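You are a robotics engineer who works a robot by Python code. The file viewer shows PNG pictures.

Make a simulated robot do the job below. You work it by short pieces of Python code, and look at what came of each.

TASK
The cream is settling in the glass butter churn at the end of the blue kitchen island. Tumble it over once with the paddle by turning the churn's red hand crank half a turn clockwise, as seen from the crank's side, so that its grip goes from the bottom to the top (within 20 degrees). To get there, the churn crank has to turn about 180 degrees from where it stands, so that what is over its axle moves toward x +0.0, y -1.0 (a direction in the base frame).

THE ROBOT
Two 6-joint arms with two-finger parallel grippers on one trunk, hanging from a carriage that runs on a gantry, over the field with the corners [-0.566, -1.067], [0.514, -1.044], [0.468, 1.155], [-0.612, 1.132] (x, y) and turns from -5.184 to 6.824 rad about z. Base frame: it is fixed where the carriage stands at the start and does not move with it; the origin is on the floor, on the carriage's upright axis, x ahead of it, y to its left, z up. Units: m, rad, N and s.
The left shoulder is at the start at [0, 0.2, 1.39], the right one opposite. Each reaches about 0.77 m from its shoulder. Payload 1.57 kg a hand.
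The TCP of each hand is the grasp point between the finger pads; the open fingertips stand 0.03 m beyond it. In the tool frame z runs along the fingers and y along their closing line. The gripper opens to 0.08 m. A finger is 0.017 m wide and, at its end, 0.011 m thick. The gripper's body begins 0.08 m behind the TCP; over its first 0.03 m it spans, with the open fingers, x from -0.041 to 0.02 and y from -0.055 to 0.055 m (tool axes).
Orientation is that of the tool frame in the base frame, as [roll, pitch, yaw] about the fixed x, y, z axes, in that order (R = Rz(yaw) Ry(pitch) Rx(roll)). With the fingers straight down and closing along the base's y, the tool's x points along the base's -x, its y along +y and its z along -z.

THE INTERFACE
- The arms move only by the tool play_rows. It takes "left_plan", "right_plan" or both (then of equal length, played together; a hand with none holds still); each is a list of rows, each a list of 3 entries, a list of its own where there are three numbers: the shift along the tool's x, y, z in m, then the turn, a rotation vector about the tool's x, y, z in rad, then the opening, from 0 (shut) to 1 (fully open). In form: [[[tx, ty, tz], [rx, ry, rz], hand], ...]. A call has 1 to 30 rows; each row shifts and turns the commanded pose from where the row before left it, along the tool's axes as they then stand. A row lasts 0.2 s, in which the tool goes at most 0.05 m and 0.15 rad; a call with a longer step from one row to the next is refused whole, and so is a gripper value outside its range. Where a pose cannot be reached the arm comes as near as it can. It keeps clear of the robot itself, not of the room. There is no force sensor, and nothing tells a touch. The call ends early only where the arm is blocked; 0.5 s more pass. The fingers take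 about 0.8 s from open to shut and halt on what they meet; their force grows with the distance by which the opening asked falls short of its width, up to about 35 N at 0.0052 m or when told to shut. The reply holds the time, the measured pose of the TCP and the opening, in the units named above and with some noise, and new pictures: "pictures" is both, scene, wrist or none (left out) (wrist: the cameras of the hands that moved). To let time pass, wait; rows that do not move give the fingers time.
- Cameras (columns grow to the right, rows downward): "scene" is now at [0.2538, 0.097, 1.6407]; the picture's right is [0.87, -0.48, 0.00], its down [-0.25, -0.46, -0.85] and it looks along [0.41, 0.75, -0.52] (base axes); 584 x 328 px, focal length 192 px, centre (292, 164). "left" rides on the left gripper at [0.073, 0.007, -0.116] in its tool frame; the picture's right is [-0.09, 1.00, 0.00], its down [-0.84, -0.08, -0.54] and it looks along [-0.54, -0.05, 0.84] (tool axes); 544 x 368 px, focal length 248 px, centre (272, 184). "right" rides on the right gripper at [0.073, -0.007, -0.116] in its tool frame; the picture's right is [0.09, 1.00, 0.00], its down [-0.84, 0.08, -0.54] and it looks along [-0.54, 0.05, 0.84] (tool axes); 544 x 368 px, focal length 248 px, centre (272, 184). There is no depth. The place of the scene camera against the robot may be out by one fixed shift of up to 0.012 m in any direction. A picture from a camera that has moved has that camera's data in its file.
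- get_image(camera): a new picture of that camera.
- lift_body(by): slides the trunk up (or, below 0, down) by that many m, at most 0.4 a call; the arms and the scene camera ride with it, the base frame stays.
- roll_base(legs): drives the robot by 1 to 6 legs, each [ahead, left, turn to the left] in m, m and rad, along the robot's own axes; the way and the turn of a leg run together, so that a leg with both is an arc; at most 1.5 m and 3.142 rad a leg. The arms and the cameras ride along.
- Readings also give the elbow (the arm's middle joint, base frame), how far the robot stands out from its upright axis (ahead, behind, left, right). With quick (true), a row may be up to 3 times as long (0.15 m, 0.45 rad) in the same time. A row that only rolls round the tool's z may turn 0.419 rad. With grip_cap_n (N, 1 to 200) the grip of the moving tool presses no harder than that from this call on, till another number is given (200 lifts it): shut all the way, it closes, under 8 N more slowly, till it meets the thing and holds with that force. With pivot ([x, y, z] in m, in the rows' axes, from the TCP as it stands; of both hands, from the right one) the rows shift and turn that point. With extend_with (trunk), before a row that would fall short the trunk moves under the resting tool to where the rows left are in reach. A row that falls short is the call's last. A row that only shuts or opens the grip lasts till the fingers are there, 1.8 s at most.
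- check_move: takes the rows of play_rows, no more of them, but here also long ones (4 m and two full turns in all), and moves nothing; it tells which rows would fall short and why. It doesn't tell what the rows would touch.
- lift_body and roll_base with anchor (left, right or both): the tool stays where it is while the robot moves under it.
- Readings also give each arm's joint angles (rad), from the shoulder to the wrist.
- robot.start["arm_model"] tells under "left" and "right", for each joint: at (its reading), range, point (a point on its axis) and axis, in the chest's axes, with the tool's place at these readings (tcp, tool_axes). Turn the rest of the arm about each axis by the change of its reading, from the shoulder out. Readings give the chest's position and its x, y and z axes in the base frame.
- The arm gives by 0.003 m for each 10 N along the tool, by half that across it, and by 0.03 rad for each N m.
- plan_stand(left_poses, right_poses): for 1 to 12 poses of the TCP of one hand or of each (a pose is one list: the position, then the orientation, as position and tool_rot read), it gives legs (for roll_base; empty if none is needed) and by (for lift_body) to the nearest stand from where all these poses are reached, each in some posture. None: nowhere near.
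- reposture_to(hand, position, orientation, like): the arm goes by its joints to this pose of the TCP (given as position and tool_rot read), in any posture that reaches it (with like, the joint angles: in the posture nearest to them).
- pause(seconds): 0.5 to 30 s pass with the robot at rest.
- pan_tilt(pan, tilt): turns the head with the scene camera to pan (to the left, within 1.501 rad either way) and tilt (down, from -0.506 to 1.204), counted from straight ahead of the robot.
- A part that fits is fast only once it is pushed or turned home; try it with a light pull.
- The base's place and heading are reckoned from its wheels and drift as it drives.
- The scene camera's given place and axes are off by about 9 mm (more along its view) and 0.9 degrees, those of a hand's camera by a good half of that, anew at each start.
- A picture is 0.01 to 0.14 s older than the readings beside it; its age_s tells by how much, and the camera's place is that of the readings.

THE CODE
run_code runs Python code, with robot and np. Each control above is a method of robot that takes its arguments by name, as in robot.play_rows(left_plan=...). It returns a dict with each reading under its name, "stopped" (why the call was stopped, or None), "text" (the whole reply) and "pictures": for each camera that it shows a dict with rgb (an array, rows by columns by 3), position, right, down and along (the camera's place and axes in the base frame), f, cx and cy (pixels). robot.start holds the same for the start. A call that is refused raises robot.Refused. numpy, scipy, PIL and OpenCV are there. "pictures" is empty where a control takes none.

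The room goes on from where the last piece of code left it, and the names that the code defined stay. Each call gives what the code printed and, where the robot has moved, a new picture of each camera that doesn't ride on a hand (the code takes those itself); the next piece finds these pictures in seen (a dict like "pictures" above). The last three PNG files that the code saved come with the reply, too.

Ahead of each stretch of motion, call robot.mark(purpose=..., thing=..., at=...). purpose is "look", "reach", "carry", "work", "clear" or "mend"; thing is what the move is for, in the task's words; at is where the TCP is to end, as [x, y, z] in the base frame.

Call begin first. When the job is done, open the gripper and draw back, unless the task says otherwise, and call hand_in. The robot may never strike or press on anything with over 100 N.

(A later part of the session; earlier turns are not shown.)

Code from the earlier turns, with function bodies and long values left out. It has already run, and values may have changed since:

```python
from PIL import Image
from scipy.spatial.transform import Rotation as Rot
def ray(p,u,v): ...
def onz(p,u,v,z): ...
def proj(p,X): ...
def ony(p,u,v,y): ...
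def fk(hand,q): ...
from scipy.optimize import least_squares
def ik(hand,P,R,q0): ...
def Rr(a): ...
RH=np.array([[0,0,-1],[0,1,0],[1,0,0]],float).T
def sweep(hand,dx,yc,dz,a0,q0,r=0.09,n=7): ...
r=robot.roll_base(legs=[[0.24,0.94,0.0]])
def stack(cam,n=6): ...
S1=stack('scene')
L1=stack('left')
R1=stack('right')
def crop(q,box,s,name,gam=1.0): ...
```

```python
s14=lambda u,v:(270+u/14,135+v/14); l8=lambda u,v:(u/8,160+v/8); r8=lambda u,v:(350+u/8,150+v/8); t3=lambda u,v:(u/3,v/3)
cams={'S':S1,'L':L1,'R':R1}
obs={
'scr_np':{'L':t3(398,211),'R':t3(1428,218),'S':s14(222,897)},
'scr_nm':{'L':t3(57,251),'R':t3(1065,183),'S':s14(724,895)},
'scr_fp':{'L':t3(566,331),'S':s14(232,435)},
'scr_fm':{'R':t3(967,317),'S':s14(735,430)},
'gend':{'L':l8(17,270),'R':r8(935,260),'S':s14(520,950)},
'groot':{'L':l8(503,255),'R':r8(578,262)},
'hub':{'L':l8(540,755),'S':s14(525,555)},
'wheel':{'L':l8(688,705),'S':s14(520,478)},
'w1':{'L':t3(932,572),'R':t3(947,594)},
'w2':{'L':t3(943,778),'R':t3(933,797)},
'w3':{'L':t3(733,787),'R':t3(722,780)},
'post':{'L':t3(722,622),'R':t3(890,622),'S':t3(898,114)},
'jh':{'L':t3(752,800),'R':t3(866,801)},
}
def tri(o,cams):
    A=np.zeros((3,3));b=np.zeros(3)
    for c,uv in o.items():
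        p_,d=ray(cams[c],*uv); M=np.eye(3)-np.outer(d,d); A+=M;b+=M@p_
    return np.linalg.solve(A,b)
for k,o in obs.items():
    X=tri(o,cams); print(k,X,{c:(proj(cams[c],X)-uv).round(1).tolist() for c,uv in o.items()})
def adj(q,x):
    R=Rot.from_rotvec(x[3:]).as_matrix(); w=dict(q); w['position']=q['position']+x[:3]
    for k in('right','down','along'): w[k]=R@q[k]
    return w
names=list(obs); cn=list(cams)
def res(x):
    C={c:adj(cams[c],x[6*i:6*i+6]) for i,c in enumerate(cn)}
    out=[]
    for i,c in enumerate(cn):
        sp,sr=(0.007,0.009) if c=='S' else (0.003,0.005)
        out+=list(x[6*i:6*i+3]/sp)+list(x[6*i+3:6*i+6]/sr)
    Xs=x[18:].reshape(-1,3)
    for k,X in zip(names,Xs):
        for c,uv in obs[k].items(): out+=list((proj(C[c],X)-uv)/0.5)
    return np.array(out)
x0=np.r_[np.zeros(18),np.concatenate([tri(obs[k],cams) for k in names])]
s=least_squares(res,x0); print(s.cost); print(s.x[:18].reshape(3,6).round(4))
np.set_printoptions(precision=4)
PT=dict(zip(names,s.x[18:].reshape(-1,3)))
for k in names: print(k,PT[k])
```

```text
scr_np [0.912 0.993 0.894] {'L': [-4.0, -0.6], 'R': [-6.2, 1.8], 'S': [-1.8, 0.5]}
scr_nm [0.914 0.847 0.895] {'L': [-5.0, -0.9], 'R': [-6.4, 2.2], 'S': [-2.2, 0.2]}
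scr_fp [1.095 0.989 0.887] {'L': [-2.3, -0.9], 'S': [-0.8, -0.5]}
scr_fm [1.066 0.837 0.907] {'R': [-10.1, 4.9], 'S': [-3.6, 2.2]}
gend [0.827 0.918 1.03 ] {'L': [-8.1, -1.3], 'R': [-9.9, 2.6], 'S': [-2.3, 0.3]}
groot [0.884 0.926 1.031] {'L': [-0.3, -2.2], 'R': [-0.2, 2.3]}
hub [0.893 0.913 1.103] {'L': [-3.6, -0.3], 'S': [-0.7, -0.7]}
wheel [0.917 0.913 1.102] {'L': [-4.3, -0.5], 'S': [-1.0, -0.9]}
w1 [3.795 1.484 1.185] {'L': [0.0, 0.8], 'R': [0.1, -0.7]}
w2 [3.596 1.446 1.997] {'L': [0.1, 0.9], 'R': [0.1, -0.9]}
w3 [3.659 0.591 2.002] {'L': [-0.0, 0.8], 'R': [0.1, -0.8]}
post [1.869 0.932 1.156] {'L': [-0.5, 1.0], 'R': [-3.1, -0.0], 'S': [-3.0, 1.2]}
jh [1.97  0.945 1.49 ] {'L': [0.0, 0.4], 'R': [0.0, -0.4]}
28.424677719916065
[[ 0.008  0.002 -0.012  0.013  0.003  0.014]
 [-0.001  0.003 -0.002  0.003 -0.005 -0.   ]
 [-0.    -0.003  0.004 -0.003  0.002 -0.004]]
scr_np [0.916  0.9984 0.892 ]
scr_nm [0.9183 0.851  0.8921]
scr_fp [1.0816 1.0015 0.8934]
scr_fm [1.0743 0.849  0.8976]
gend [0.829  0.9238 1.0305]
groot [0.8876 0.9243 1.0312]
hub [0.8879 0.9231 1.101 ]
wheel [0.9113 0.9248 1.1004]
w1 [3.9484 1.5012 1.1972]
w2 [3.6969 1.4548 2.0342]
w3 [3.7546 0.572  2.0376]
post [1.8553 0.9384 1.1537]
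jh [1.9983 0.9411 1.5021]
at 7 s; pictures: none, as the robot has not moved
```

```python
np.set_printoptions(precision=3)
rd=robot.get_image(camera='right'); print([k for k in rd])
def pose(r,h='right'): return np.array(r[h+'_position']),Rot.from_euler('xyz',r[h+'_tool_rot']).as_matrix()
Pc,Rc=pose(r); chest=np.array(r['chest position'])
YAW=0.012; RZ=Rot.from_rotvec([0,0,YAW]).as_matrix(); AX=RZ[:,0]
def Rg(a,pitch=0.): return RZ@Rot.from_rotvec([0,pitch,0]).as_matrix()@Rr(a)
G=np.array([0.846,0.924,1.0305]); rad=0.070
pre=G-0.07*AX
def approach(P0_,R0_,n=23):
    out=[]
    E=Rot.from_matrix(R0_@Rg(0,0.566).T).as_rotvec()
    for i in range(1,n+1):
        s=i/n
        out.append((P0_+(pre-P0_)*s, Rot.from_rotvec(E*(1-s)).as_matrix()@Rg(-np.pi*s,0.566*(1-s))))
    return out
for drop in (0,0.06,0.1,0.13):
    ch=chest-[0,0,drop]; q=np.array(r['right_joint angles'])
    print('drop',drop)
    for i,(P,R) in enumerate(approach(Pc-[0,0,drop],Rc)):
        q,e=ik('right',P-ch,R,q)
        if i%6==4: print('  app',q[[0,1,3,4,5,6]],round(e,4))
    for th in np.linspace(0,np.pi,5):
        P=G+RZ@[0,rad*np.sin(th),rad*(1-np.cos(th))]
        q,e=ik('right',P-ch,Rg(-np.pi+th),q); print('  turn',q[[0,1,3,4,5,6]],round(e,4))
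    q,e=ik('right',P-0.09*AX-ch,Rg(0),q); print('  back',q[[0,1,3,4,5,6]],round(e,4))
```

```text
['stopped', 'text', 'taken', 'pictures']
drop 0
  app [-0.107  0.177  1.694 -0.143 -0.751 -0.533] 0.0
  app [-0.24   0.162  1.574 -0.471 -0.515 -1.015] 0.0
  app [-0.367  0.198  1.377 -1.162 -0.388 -1.134] 0.0
  app [-0.479  0.299  1.074 -1.943 -0.504 -1.152] 0.0
  turn [-0.401  0.741  0.251 -2.497 -0.682 -0.527] 0.0014
  turn [-0.507  0.796  0.251 -2.317 -0.697  0.096] 0.0043
  turn [-0.549  0.667  0.739 -1.839 -0.56   0.314] 0.0
  turn [-0.508  0.574  1.125 -1.339 -0.511  0.521] 0.0
  turn [-0.402  0.496  1.351 -0.986 -0.473  0.931] 0.0
  back [-0.507  0.225  1.782 -0.906 -0.647  0.794] 0.0
drop 0.06
  app [-0.107  0.185  1.739 -0.135 -0.803 -0.543] 0.0
  app [-0.24   0.169  1.684 -0.394 -0.623 -1.108] 0.0
  app [-0.367  0.191  1.573 -0.823 -0.494 -1.508] 0.0
  app [-0.479  0.252  1.402 -1.407 -0.474 -1.755] 0.0
  turn [-0.402  0.509  0.99  -1.746 -0.396 -1.382] 0.0
  turn [-0.508  0.593  0.926 -1.667 -0.499 -0.676] 0.0
  turn [-0.549  0.618  1.089 -1.347 -0.553 -0.262] 0.0
  turn [-0.508  0.599  1.334 -0.991 -0.606  0.113] 0.0
  turn [-0.402  0.547  1.52  -0.712 -0.621  0.612] 0.0
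  back [-0.507  0.304  1.939 -0.714 -0.811  0.538] 0.0
drop 0.1
  app [-0.107  0.192  1.768 -0.131 -0.838 -0.549] 0.0
  app [-0.24   0.181  1.751 -0.357 -0.696 -1.154] 0.0
  app [-0.367  0.202  1.683 -0.684 -0.582 -1.67 ] 0.0
  app [-0.479  0.256  1.566 -1.114 -0.525 -2.088] 0.0
  turn [-0.402  0.487  1.196 -1.303 -0.405 -1.861] 0.0
  turn [-0.508  0.574  1.13  -1.331 -0.512 -1.059] 0.0
  turn [-0.549  0.63   1.236 -1.117 -0.606 -0.535] 0.0
  turn [-0.508  0.64   1.432 -0.845 -0.69  -0.07 ] 0.0
  turn [-0.402  0.603  1.599 -0.608 -0.728  0.479] 0.0
  back [-0.507  0.38   2.017 -0.633 -0.931  0.413] 0.0
drop 0.13
  app [-0.107  0.197  1.788 -0.128 -0.864 -0.554] 0.0
  app [-0.24   0.192  1.797 -0.335 -0.75  -1.184] 0.0
  app [-0.367  0.218  1.756 -0.608 -0.653 -1.762] 0.0
  app [-0.479  0.273  1.669 -0.948 -0.587 -2.283] 0.0
  turn [-0.402  0.491  1.316 -1.052 -0.453 -2.136] 0.0
  turn [-0.508  0.58   1.245 -1.136 -0.553 -1.285] 0.0
  turn [-0.549  0.654  1.32  -0.989 -0.659 -0.694] 0.0
  turn [-0.508  0.682  1.487 -0.766 -0.757 -0.175] 0.0
  turn [-0.402  0.654  1.643 -0.554 -0.808  0.404] 0.0
  back [-0.498  0.429  2.038 -0.599 -0.96   0.36 ] 0.0094
at 7 s; pictures: none, as the robot has not moved
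```

```python
def rows_to(P0_,R0_,poses,hands):
    rows=[];P,R=P0_,R0_
    if np.isscalar(hands): hands=[hands]*len(poses)
    for (Pn,Rn),h in zip(poses,hands):
        rows.append([(R.T@(Pn-P)).tolist(),Rot.from_matrix(R.T@Rn).as_rotvec().tolist(),float(h)]); P,R=Pn,Rn
    return rows
robot.mark(purpose="reach",thing="churn's red hand crank (grip)",at=G.round(3).tolist())
r=robot.lift_body(by=-0.08)
Pc,Rc=pose(r); print(Pc,r['stopped'])
rows=rows_to(Pc,Rc,approach(Pc,Rc,22),1.0)
print(max(np.linalg.norm(x[1]) for x in rows))
c=robot.check_move(right_plan=rows); print(c['text'])
```

```text
[0.763 0.762 0.962] None
0.14543700930654346
every row is in reach
at 8 s; pictures: scene
```

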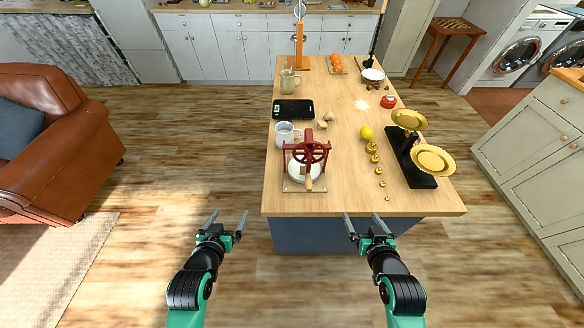

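```python
r=robot.play_rows(right_plan=rows)
print(r['text'])
Pc,Rc=pose(r); print(Pc-pre,Rot.from_matrix(Rc@Rg(-np.pi).T).as_rotvec())
R2=stack('right'); L2=stack('left'); S2=stack('scene')
from PIL import ImageDraw
def show(q,name,pts,box=None,s=3,gam=1.0):
    box=box or (0,0,q['rgb'].shape[1],q['rgb'].shape[0])
    a=(255*(q['rgb']/255.)**gam).astype(np.uint8)
    im=Image.fromarray(a).crop(box).resize(((box[2]-box[0])*s,(box[3]-box[1])*s),Image.BICUBIC); d=ImageDraw.Draw(im)
    for X in pts:
        u,v=(proj(q,X)-box[:2])*s; d.line([u-6,v,u+6,v],fill=(0,255,255)); d.line([u,v-6,u,v+6],fill=(0,255,255))
    im.save(name)
kp=[PT[k] for k in ('gend','groot','hub','wheel','scr_np','scr_nm')]
show(R2,'r.png',kp); show(L2,'l.png',kp)
```

```text
time_s: 13.3
left_position: [0.7646, 1.1601, 0.9603]
left_tool_rot: [-3.141, 1.004, -3.141]
left_grip_width: 0.0802
left_joint angles: [0.0, 0.223, 0.0, 1.738, -0.002, -0.958, 0.002]
left_elbow: [0.3443, 1.162, 1.0224]
right_position: [0.7772, 0.9249, 1.03]
right_tool_rot: [0.824, -1.569, 2.336]
right_grip_width: 0.0799
right_joint angles: [-0.48, 0.251, 0.0, 1.475, -1.271, -0.485, -1.909]
right_elbow: [0.3426, 0.8123, 1.0242]
right joints allow a turn about the tool's z of: [4.887, -1.047]
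trunk travel left (down, up): [-0.469, 0.167]
robot x, y, heading: [0.2475, 0.9593, -0.005]
stands out: [0.562, 0.094, 0.263, 0.285]
chest position: [0.2443, 0.9614, 1.3103]
chest axes: [[1.0, -0.0015, 0.0], [0.0015, 1.0, 0.0], [0.0, 0.0, 1.0]]
head pan, tilt: [0.0, 0.901]
[ 0.001  0.002 -0.   ] [-0.001 -0.001  0.006]
at 13 s; pictures: scene, r.png, l.png
```

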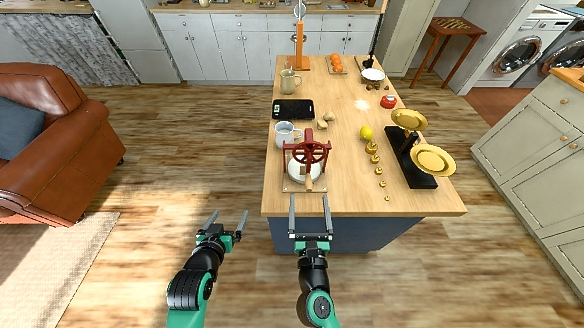

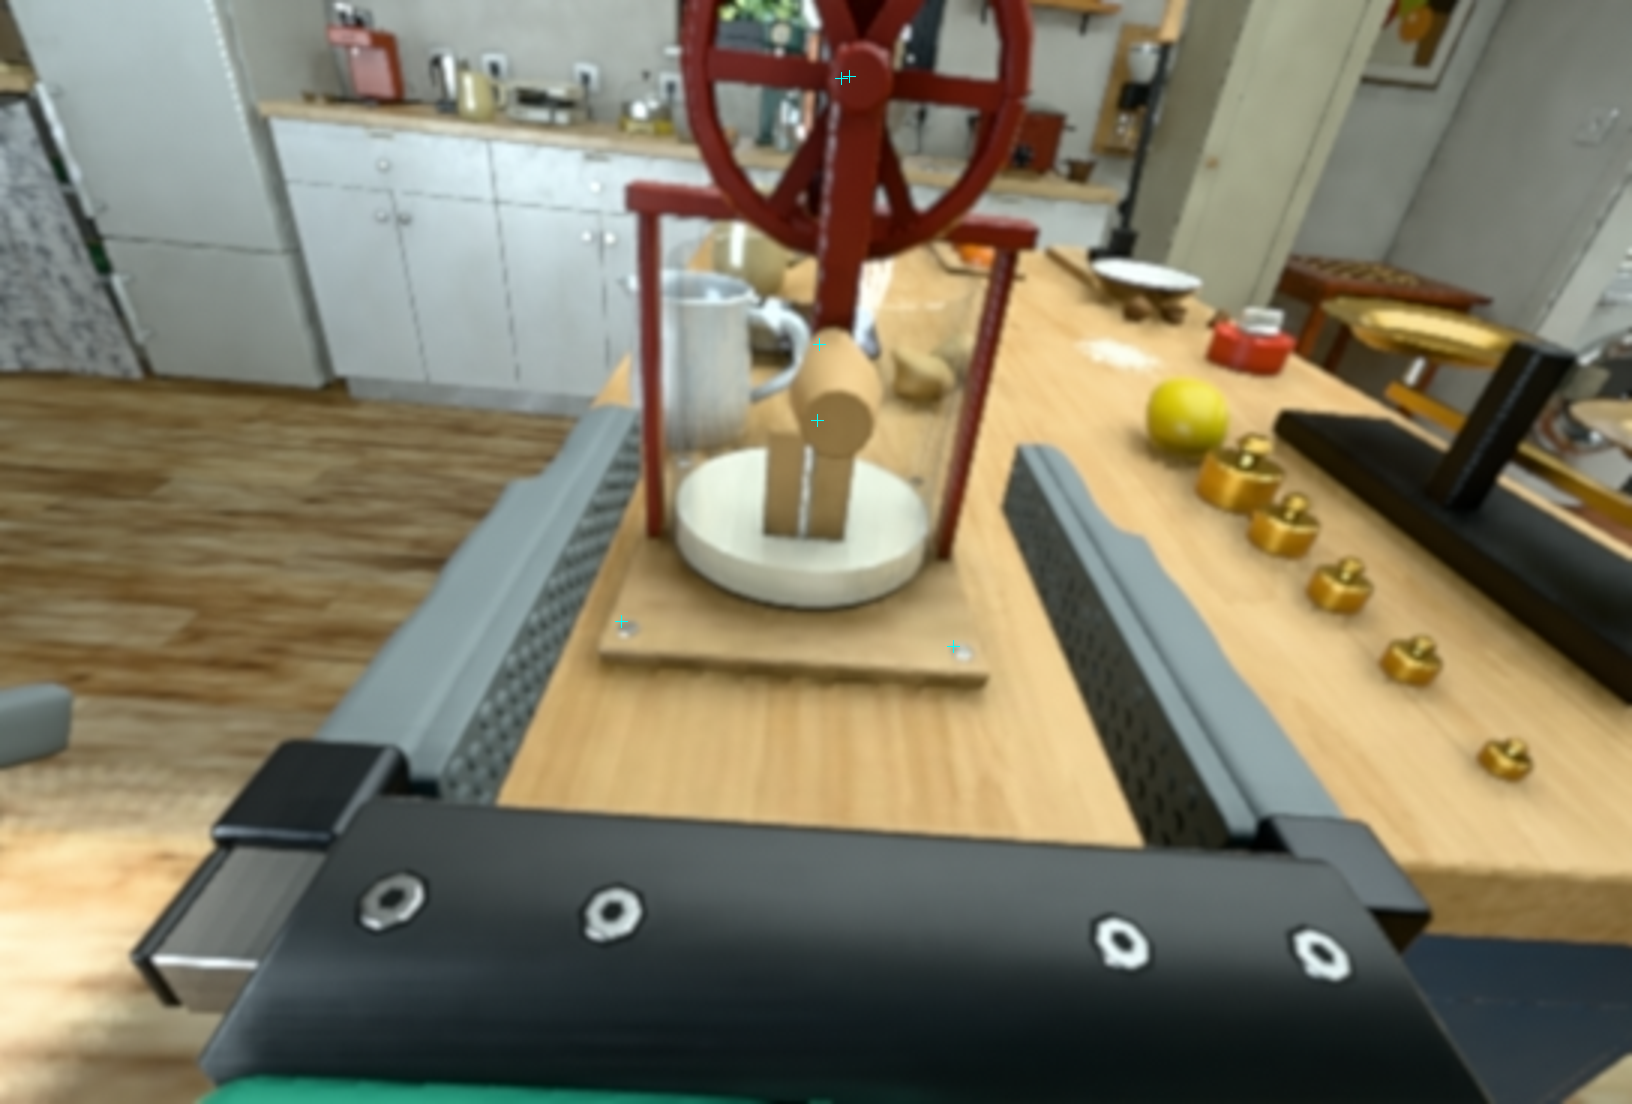

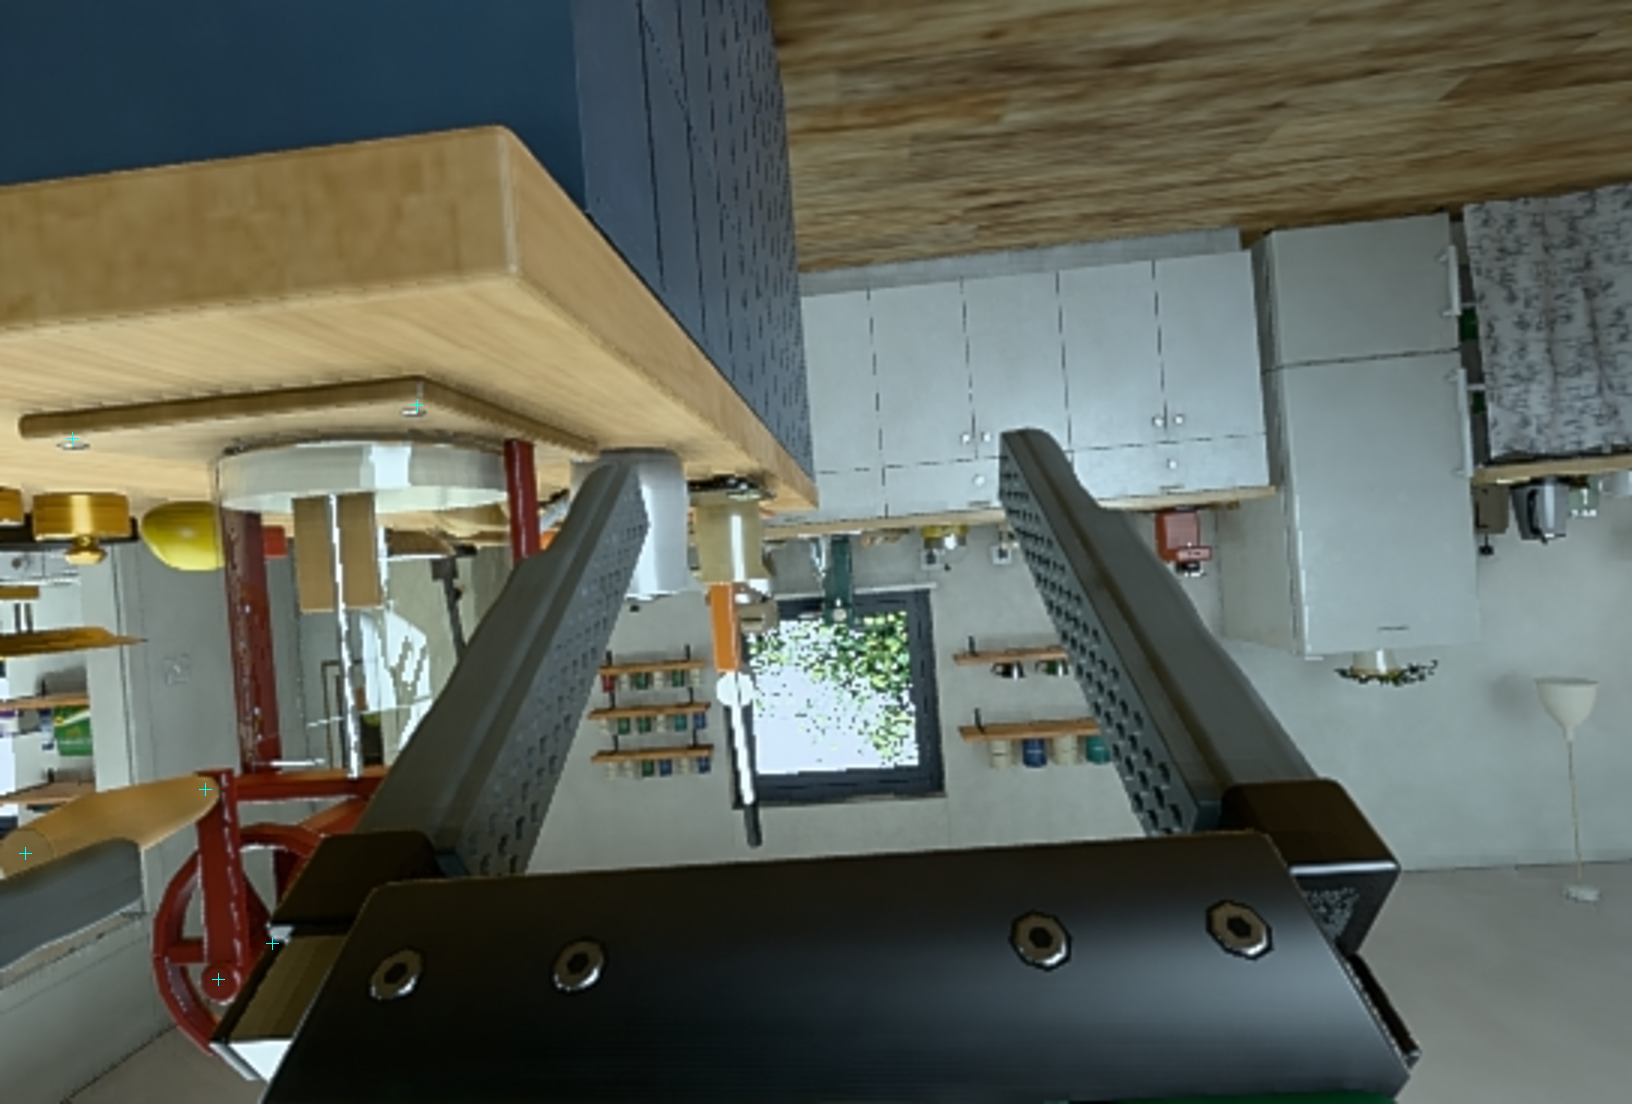

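```python
cams={'S':S1,'L':L1,'R':R1,'L2':L2,'R2':R2}
for k,uv in dict(gend=(836,424),hub=(862,78),scr_np=(627,629),scr_nm=(963,653),scr_fp=(685,463),scr_fm=(918,482)).items(): obs[k]['R2']=t3(*uv)
for k,uv in dict(gend=(24,853),hub=(219,982),scr_np=(413,411),scr_nm=(72,445)).items(): obs[k]['L2']=t3(*uv)
def adjc(q,x):
    B=np.c_[q['right'],q['down'],q['along']]
    return adj(q,np.r_[B@x[:3],B@x[3:]])
cn=list(cams); mount={'S':0,'L':1,'L2':1,'R':2,'R2':2}
def getC(x): return {c:adj(adjc(cams[c],x[6*mount[c]:6*mount[c]+6]),x[18+6*i:24+6*i]) for i,c in enumerate(cn)}
def res(x):
    C=getC(x); out=[]
    for i,(sp,sr) in enumerate([(0.008,0.011),(0.003,0.006),(0.003,0.006)]):
        out+=list(x[6*i:6*i+3]/sp)+list(x[6*i+3:6*i+6]/sr)
    for i in range(5): out+=list(x[18+6*i:21+6*i]/0.0007)+list(x[21+6*i:24+6*i]/0.002)
    for k,X in zip(names,x[48:].reshape(-1,3)):
        for c,uv in obs[k].items(): out+=list((proj(C[c],X)-uv)/0.6)
    return np.array(out)
s=least_squares(res,np.r_[np.zeros(48),np.concatenate([PT[k] for k in names])]); print(s.cost)
np.set_printoptions(precision=4); print(s.x[:18].reshape(3,6))
PT=dict(zip(names,s.x[48:].reshape(-1,3))); C=getC(s.x); MX=s.x[:18].reshape(3,6)
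for k in names[:8]: print(k,PT[k],{c:(proj(C[c],PT[k])-uv).round(1).tolist() for c,uv in obs[k].items()})
for t in [(0.0085,0.04,0.03),(0.0085,-0.04,0.03),(-0.0085,0.04,0.03),(0,0,0.03)]:
    print(t,proj(R2,Pc+Rc@t)*3,proj(C['R2'],Pc+Rc@t)*3)
crop(R2,(190,0,370,180),6,'r.png',0.8)
```

```text
28.53593887039424
[[ 0.0006  0.0004  0.0165 -0.0068 -0.0212 -0.0053]
 [ 0.0022 -0.002  -0.003   0.0012 -0.0001  0.002 ]
 [-0.0039  0.0023  0.001   0.0072  0.0012  0.0011]]
scr_np [0.9137 0.9982 0.8909] {'L': [0.0, 0.3], 'R': [0.2, -0.2], 'S': [0.5, -0.3], 'R2': [0.1, -0.1], 'L2': [0.1, -0.2]}
scr_nm [0.9159 0.8512 0.8911] {'L': [0.0, 0.1], 'R': [0.1, 0.1], 'S': [1.0, -0.3], 'R2': [-0.4, -0.2], 'L2': [-0.3, -0.3]}
scr_fp [1.0812 1.0008 0.8901] {'L': [0.0, -0.1], 'S': [0.5, 0.0], 'R2': [-0.2, -0.1]}
scr_fm [1.0792 0.8528 0.8923] {'R': [-0.6, 0.1], 'S': [-3.0, 0.6], 'R2': [0.7, 0.0]}
gend [0.8282 0.9229 1.029 ] {'L': [-0.1, -0.3], 'R': [-0.1, -0.1], 'S': [0.2, -0.2], 'R2': [-0.0, 0.2], 'L2': [0.3, 0.6]}
groot [0.8865 0.9238 1.0295] {'L': [-0.0, -0.4], 'R': [-0.0, 0.4]}
hub [0.8867 0.9232 1.1   ] {'L': [0.2, 0.4], 'S': [0.3, 0.3], 'R2': [-0.0, 0.0], 'L2': [-0.1, -0.3]}
wheel [0.9104 0.9247 1.099 ] {'L': [-0.0, -0.0], 'S': [-0.1, -0.1]}
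(0.0085, 0.04, 0.03) [997.8217 441.0395] [1015.9258  435.6208]
(0.0085, -0.04, 0.03) [621.3521 409.2531] [637.6428 403.7495]
(-0.0085, 0.04, 0.03) [981.0747 509.7404] [998.2353 505.2884]
(0, 0, 0.03) [808.6073 461.5622] [825.3804 456.6143]
at 13 s; pictures: r.png
```

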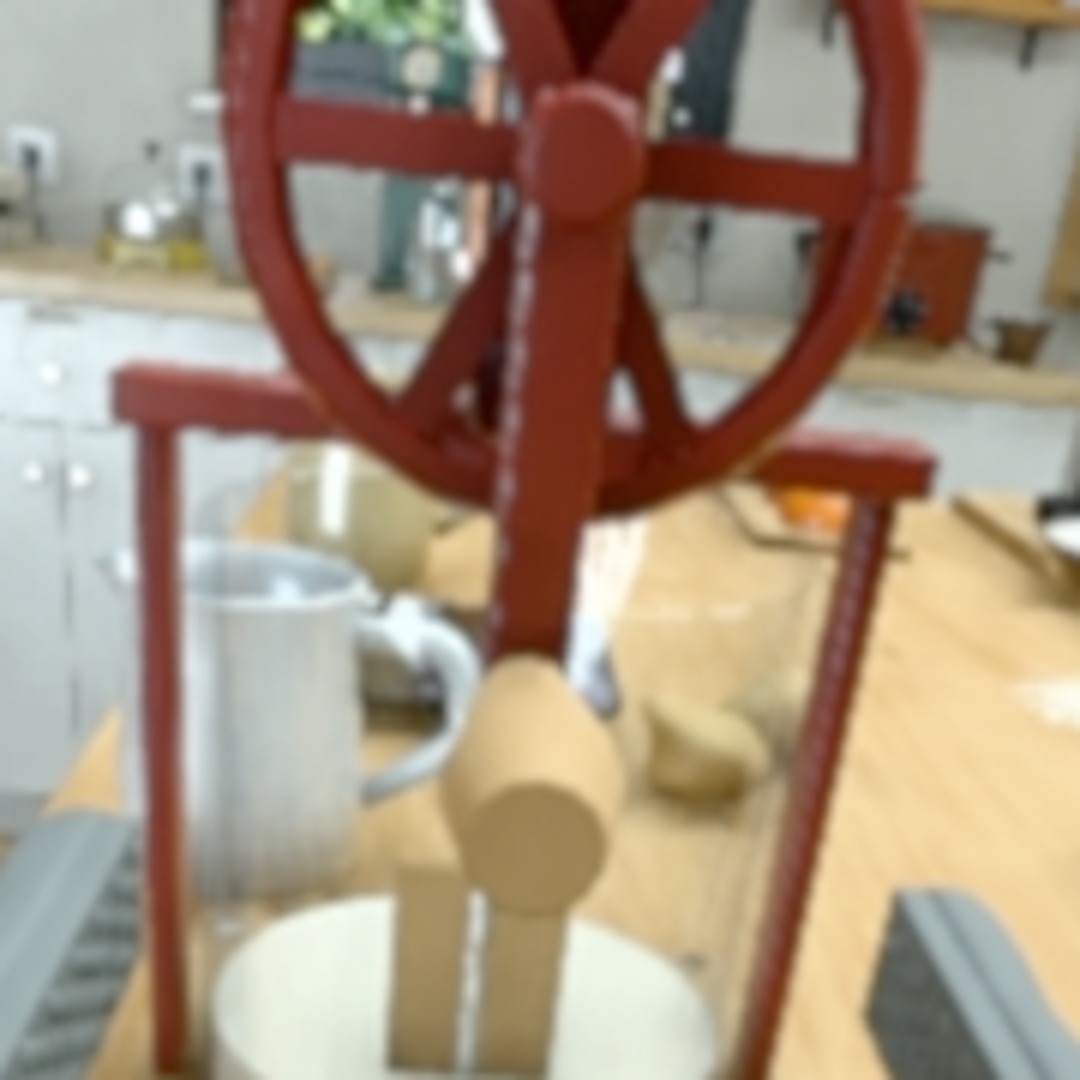

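```python
YAW=0.015; RZ=Rot.from_rotvec([0,0,YAW]).as_matrix(); AX=RZ[:,0]
G=np.array([0.846,0.9229,1.0295]); rad=0.0703
robot.mark(purpose="reach",thing="churn's red hand crank (grip)",at=G.round(3).tolist())
from scipy.spatial.transform import Slerp
sl=Slerp([0,1],Rot.from_matrix([Rc,Rg(-np.pi)]))
fr=[0.25,0.55,0.82,1.0]
poses=[(Pc+(G-Pc)*f,sl(f).as_matrix()) for f in fr]
rows=rows_to(Pc,Rc,poses,[0.9,0.8,0.7,0.6])
r=robot.play_rows(right_plan=rows)
Pc,Rc=pose(r); print(r['stopped'],Pc,Pc-G,Rot.from_matrix(Rc@Rg(-np.pi).T).as_rotvec(),r['right_grip_width'])
if r['stopped'] is None and np.linalg.norm(Pc-G)<0.003:
    r=robot.play_rows(right_plan=[[[0,0,0],[0,0,0],0.0]],grip_cap_n=20)
    Pc,Rc=pose(r); print(r['stopped'],Pc,Pc-G,Rot.from_matrix(Rc@Rg(-np.pi).T).as_rotvec(),r['right_grip_width'])
R3=stack('right',3); L3=stack('left',3)
show(adjc(R3,MX[2]),'r.png',[PT[k] for k in ('gend','groot','hub','scr_np','scr_nm')]+[Pc]); show(adjc(L3,MX[1]),'l.png',[PT[k] for k in ('gend','groot','hub')],box=(0,180,200,368),s=6,gam=0.7)
```

```text
None [0.8461 0.9198 1.0296] [ 0.0001 -0.0031  0.0001] [-0.0032  0.006  -0.0076] 0.0481
at 15 s; pictures: scene, r.png, l.png
```

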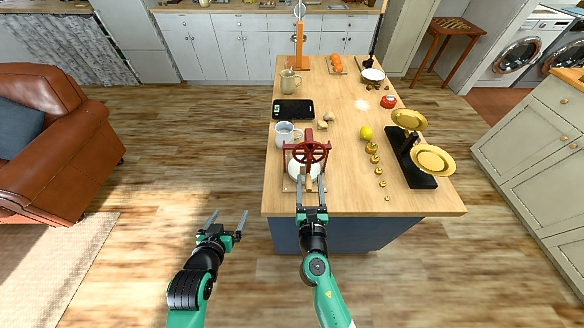

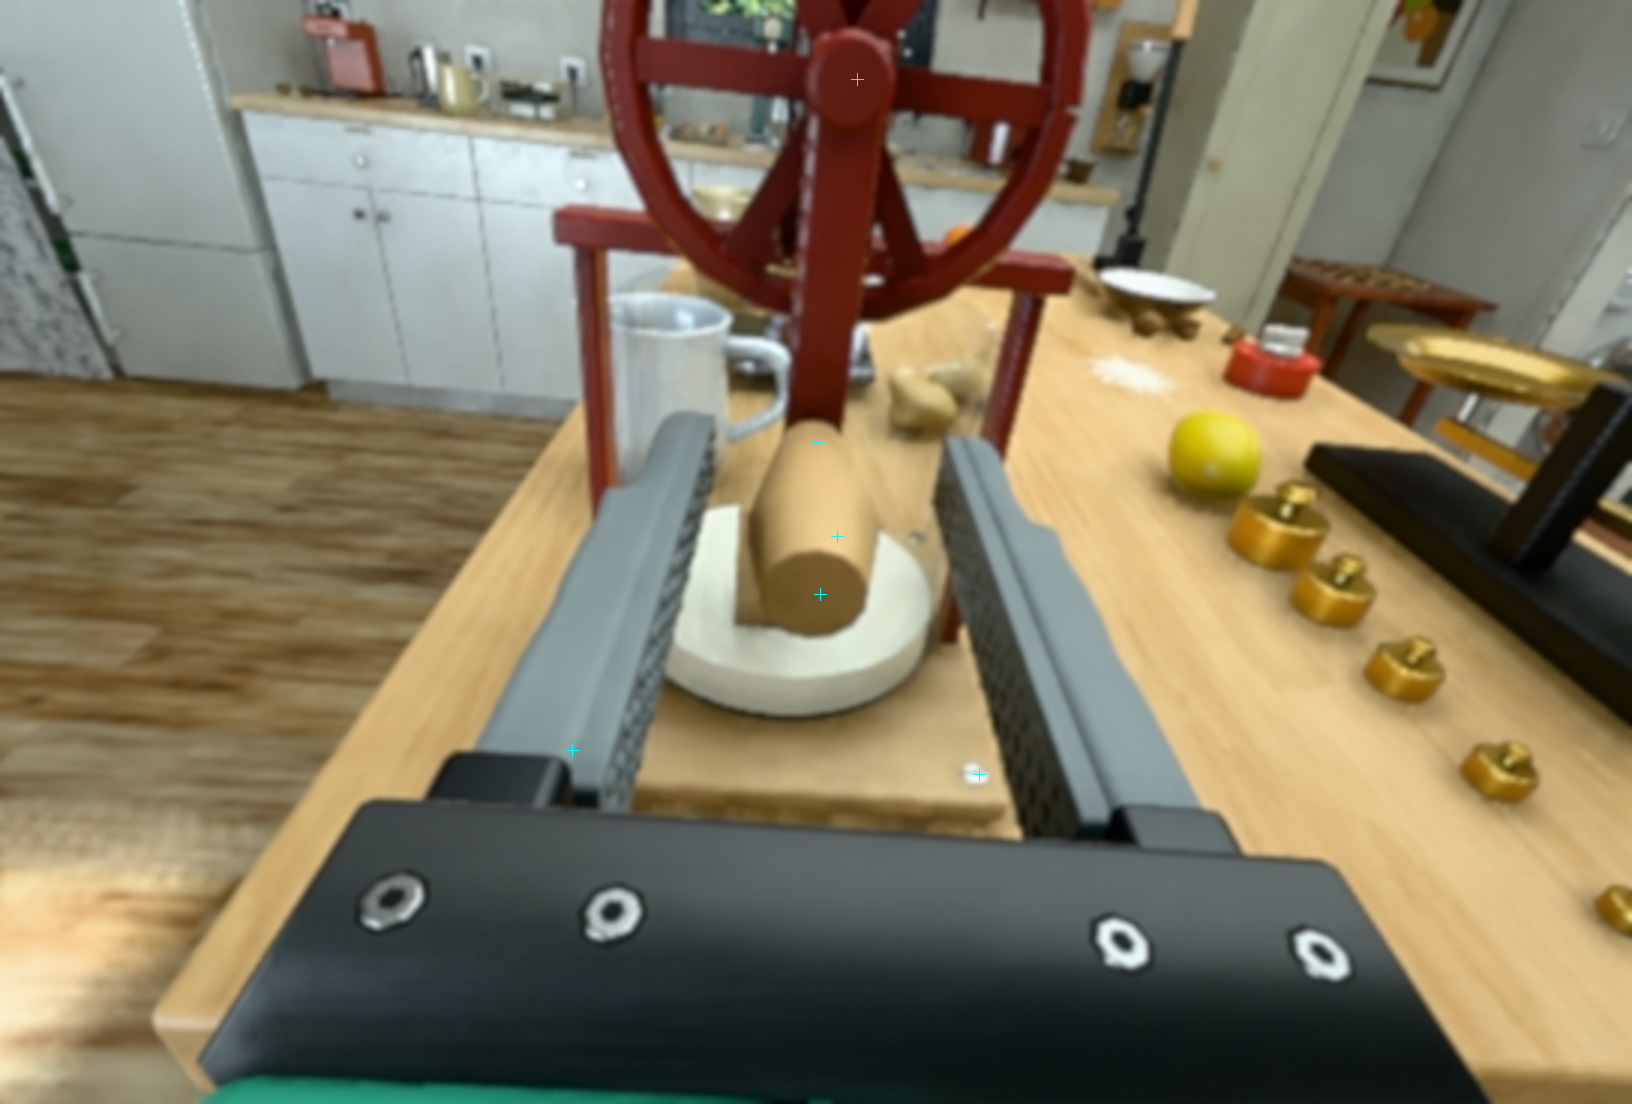

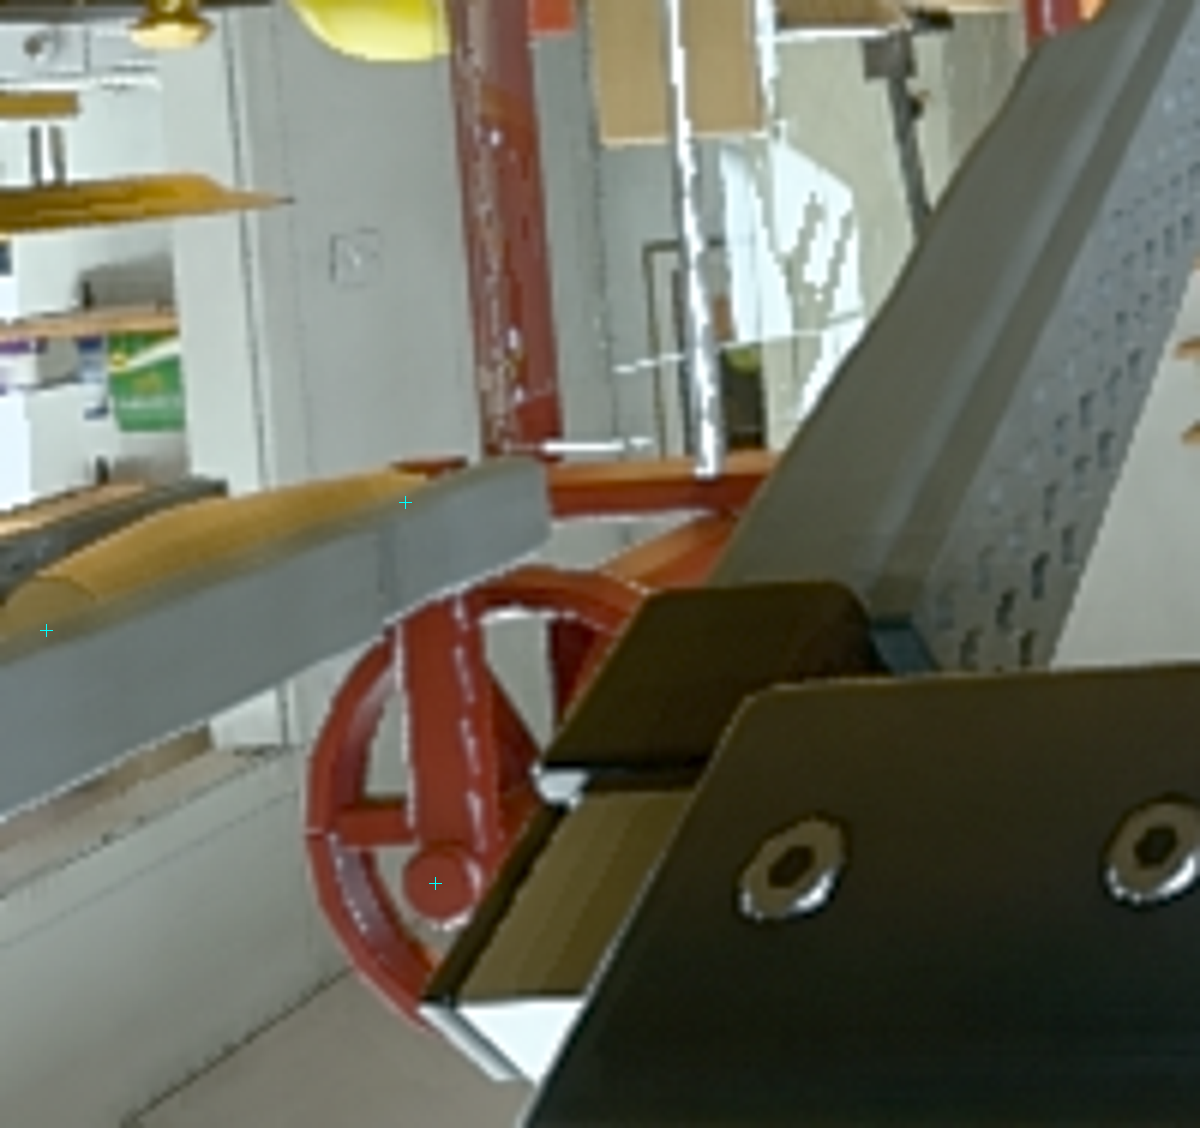

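```python
d=Rc.T@np.array([0.0003,0.003,0.0]); w=Rc.T@np.array([0.001,-0.002,0.006])
r=robot.play_rows(right_plan=[[d.tolist(),w.tolist(),0.45],[[0,0,0],[0,0,0],0.0]],grip_cap_n=20)
Pc,Rc=pose(r); print(r['stopped'],Pc,Pc-G,Rot.from_matrix(Rc@Rg(-np.pi).T).as_rotvec(),r['right_grip_width'])
R3=stack('right',3)
show(adjc(R3,MX[2]),'r.png',[PT[k] for k in ('gend','groot','hub','scr_np','scr_nm')]+[Pc])
hub=PT['hub']; ctr=hub+AX*((Pc-hub)@AX)
print('pivot in tool',Rc.T@(ctr-Pc))
```

```text
None [0.8474 0.9218 1.0283] [ 0.0014 -0.0011 -0.0012] [ 0.0035 -0.0033  0.0026] 0.0248
pivot in tool [ 0.0717 -0.0011  0.0002]
at 16 s; pictures: scene, r.png
```

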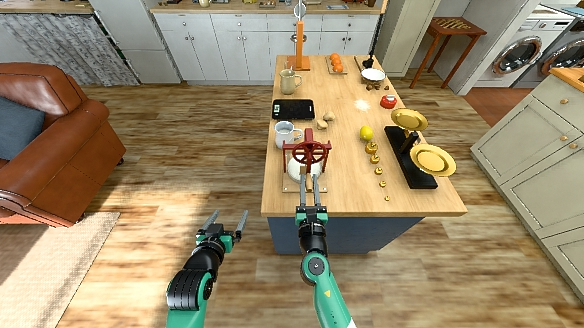

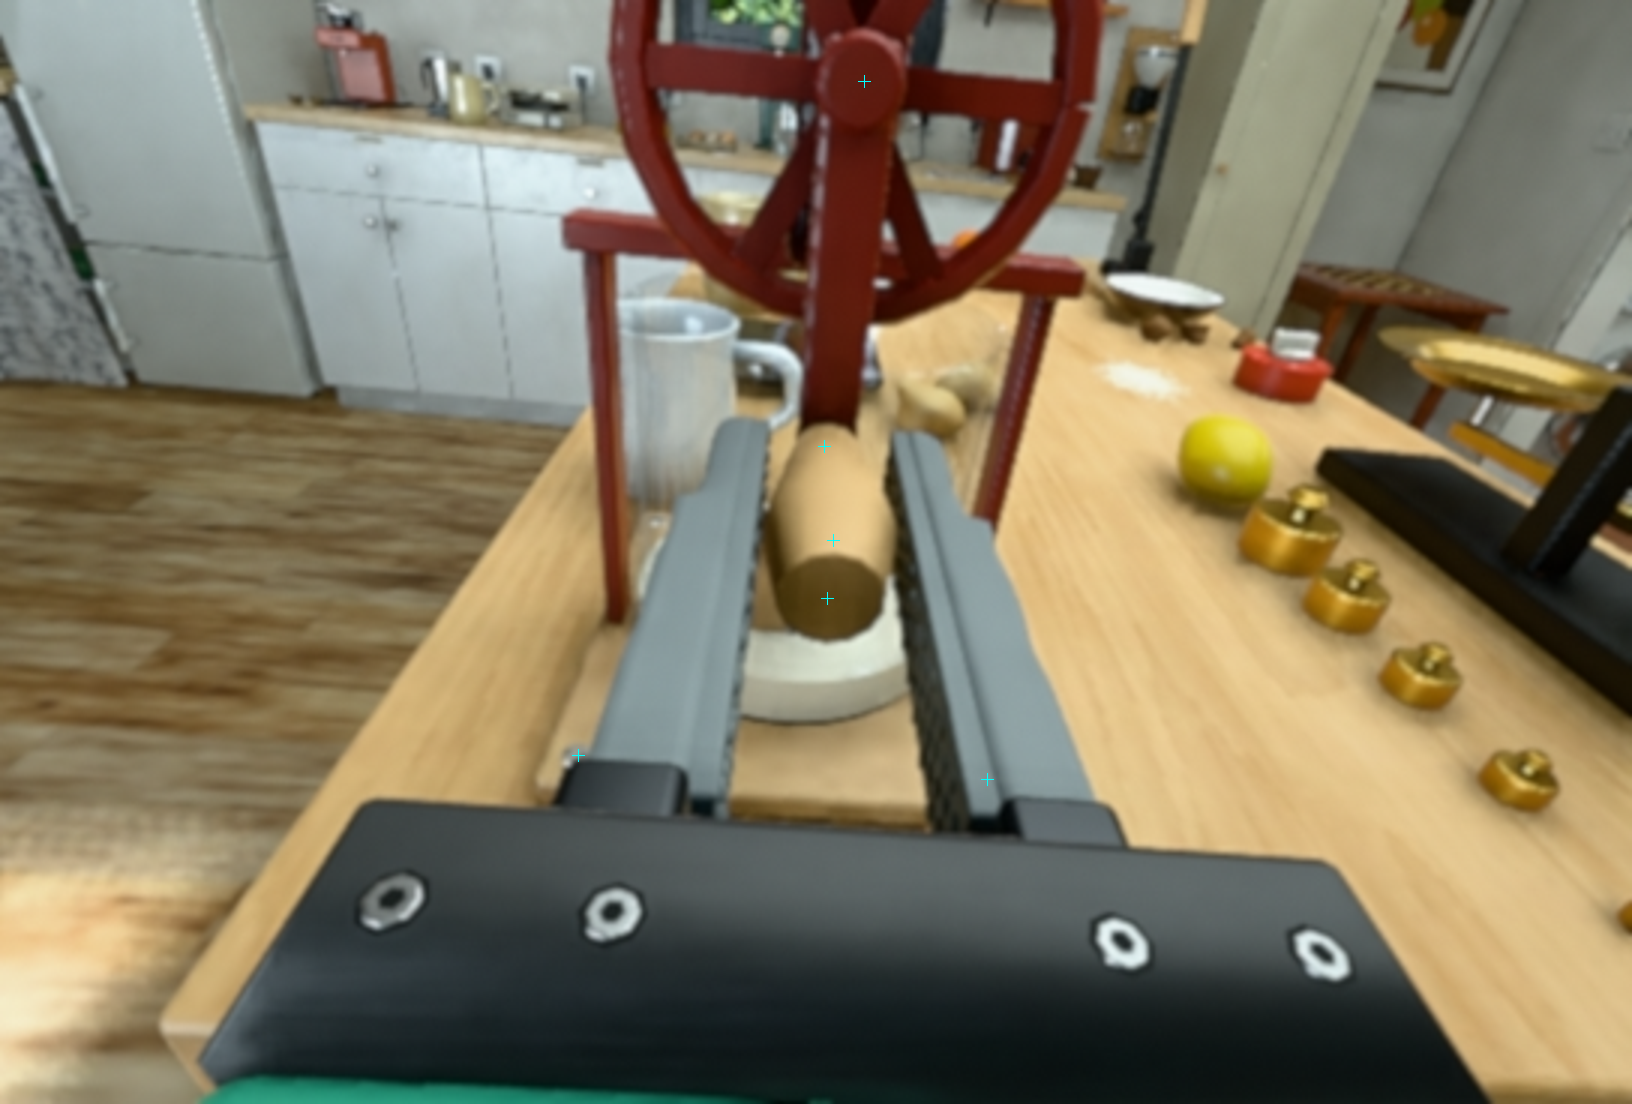

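```python
piv=[0.0707,-0.0005,0.0]
wts=np.r_[0.5,np.ones(23),0.5]; ang=np.pi*wts/wts.sum()
rows=[[[0,0,0],[0,0,float(a)],0.0] for a in ang]
c=robot.check_move(right_plan=rows,pivot=piv); print(c['text'])
if 'every row is in reach' in c['text']:
    robot.mark(purpose="work",thing="churn's red hand crank",at=[0.846,0.923,1.170])
    r=robot.play_rows(right_plan=rows,pivot=piv)
    print(r['text'])
    Pc,Rc=pose(r); print(Pc,Rot.from_matrix(Rc@Rg(0).T).as_rotvec())
    R4=stack('right',3); S4=stack('scene',3); L4=stack('left',3)
    top=lambda X: X+[0,0,2*rad]
    kp=[top(PT['gend']),top(PT['groot']),PT['hub'],PT['scr_np'],PT['scr_nm']]
    show(adjc(R4,MX[2]),'r.png',kp); show(adjc(S4,MX[0]),'s.png',kp,box=(260,120,360,240),s=9); show(adjc(L4,MX[1]),'l.png',kp)
```

```text
every row is in reach
time_s: 21.6
left_position: [0.7648, 1.1605, 0.9604]
left_tool_rot: [-3.141, 1.004, -3.141]
left_grip_width: 0.0802
left_joint angles: [0.0, 0.223, 0.0, 1.738, 0.0, -0.958, 0.0]
left_elbow: [0.3443, 1.162, 1.0224]
right_position: [0.8469, 0.9262, 1.1713]
right_tool_rot: [0.874, 1.56, 0.89]
right_grip_width: 0.0247
right_joint angles: [-0.401, 0.571, 0.0, 1.56, -0.651, -0.661, 0.546]
right_elbow: [0.4225, 0.836, 1.0752]
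right joints allow a turn about the tool's z of: [2.443, -3.491]
trunk travel left (down, up): [-0.469, 0.167]
robot x, y, heading: [0.2474, 0.9593, -0.005]
stands out: [0.632, 0.094, 0.263, 0.282]
chest position: [0.2444, 0.9616, 1.3104]
chest axes: [[1.0, -0.0014, 0.0002], [0.0014, 1.0, 0.0003], [-0.0002, -0.0003, 1.0]]
head pan, tilt: [0.0, 0.901]
[0.8469 0.9262 1.1713] [ 0.0084 -0.0068  0.001 ]
at 22 s; pictures: scene, r.png, s.png, l.png
```

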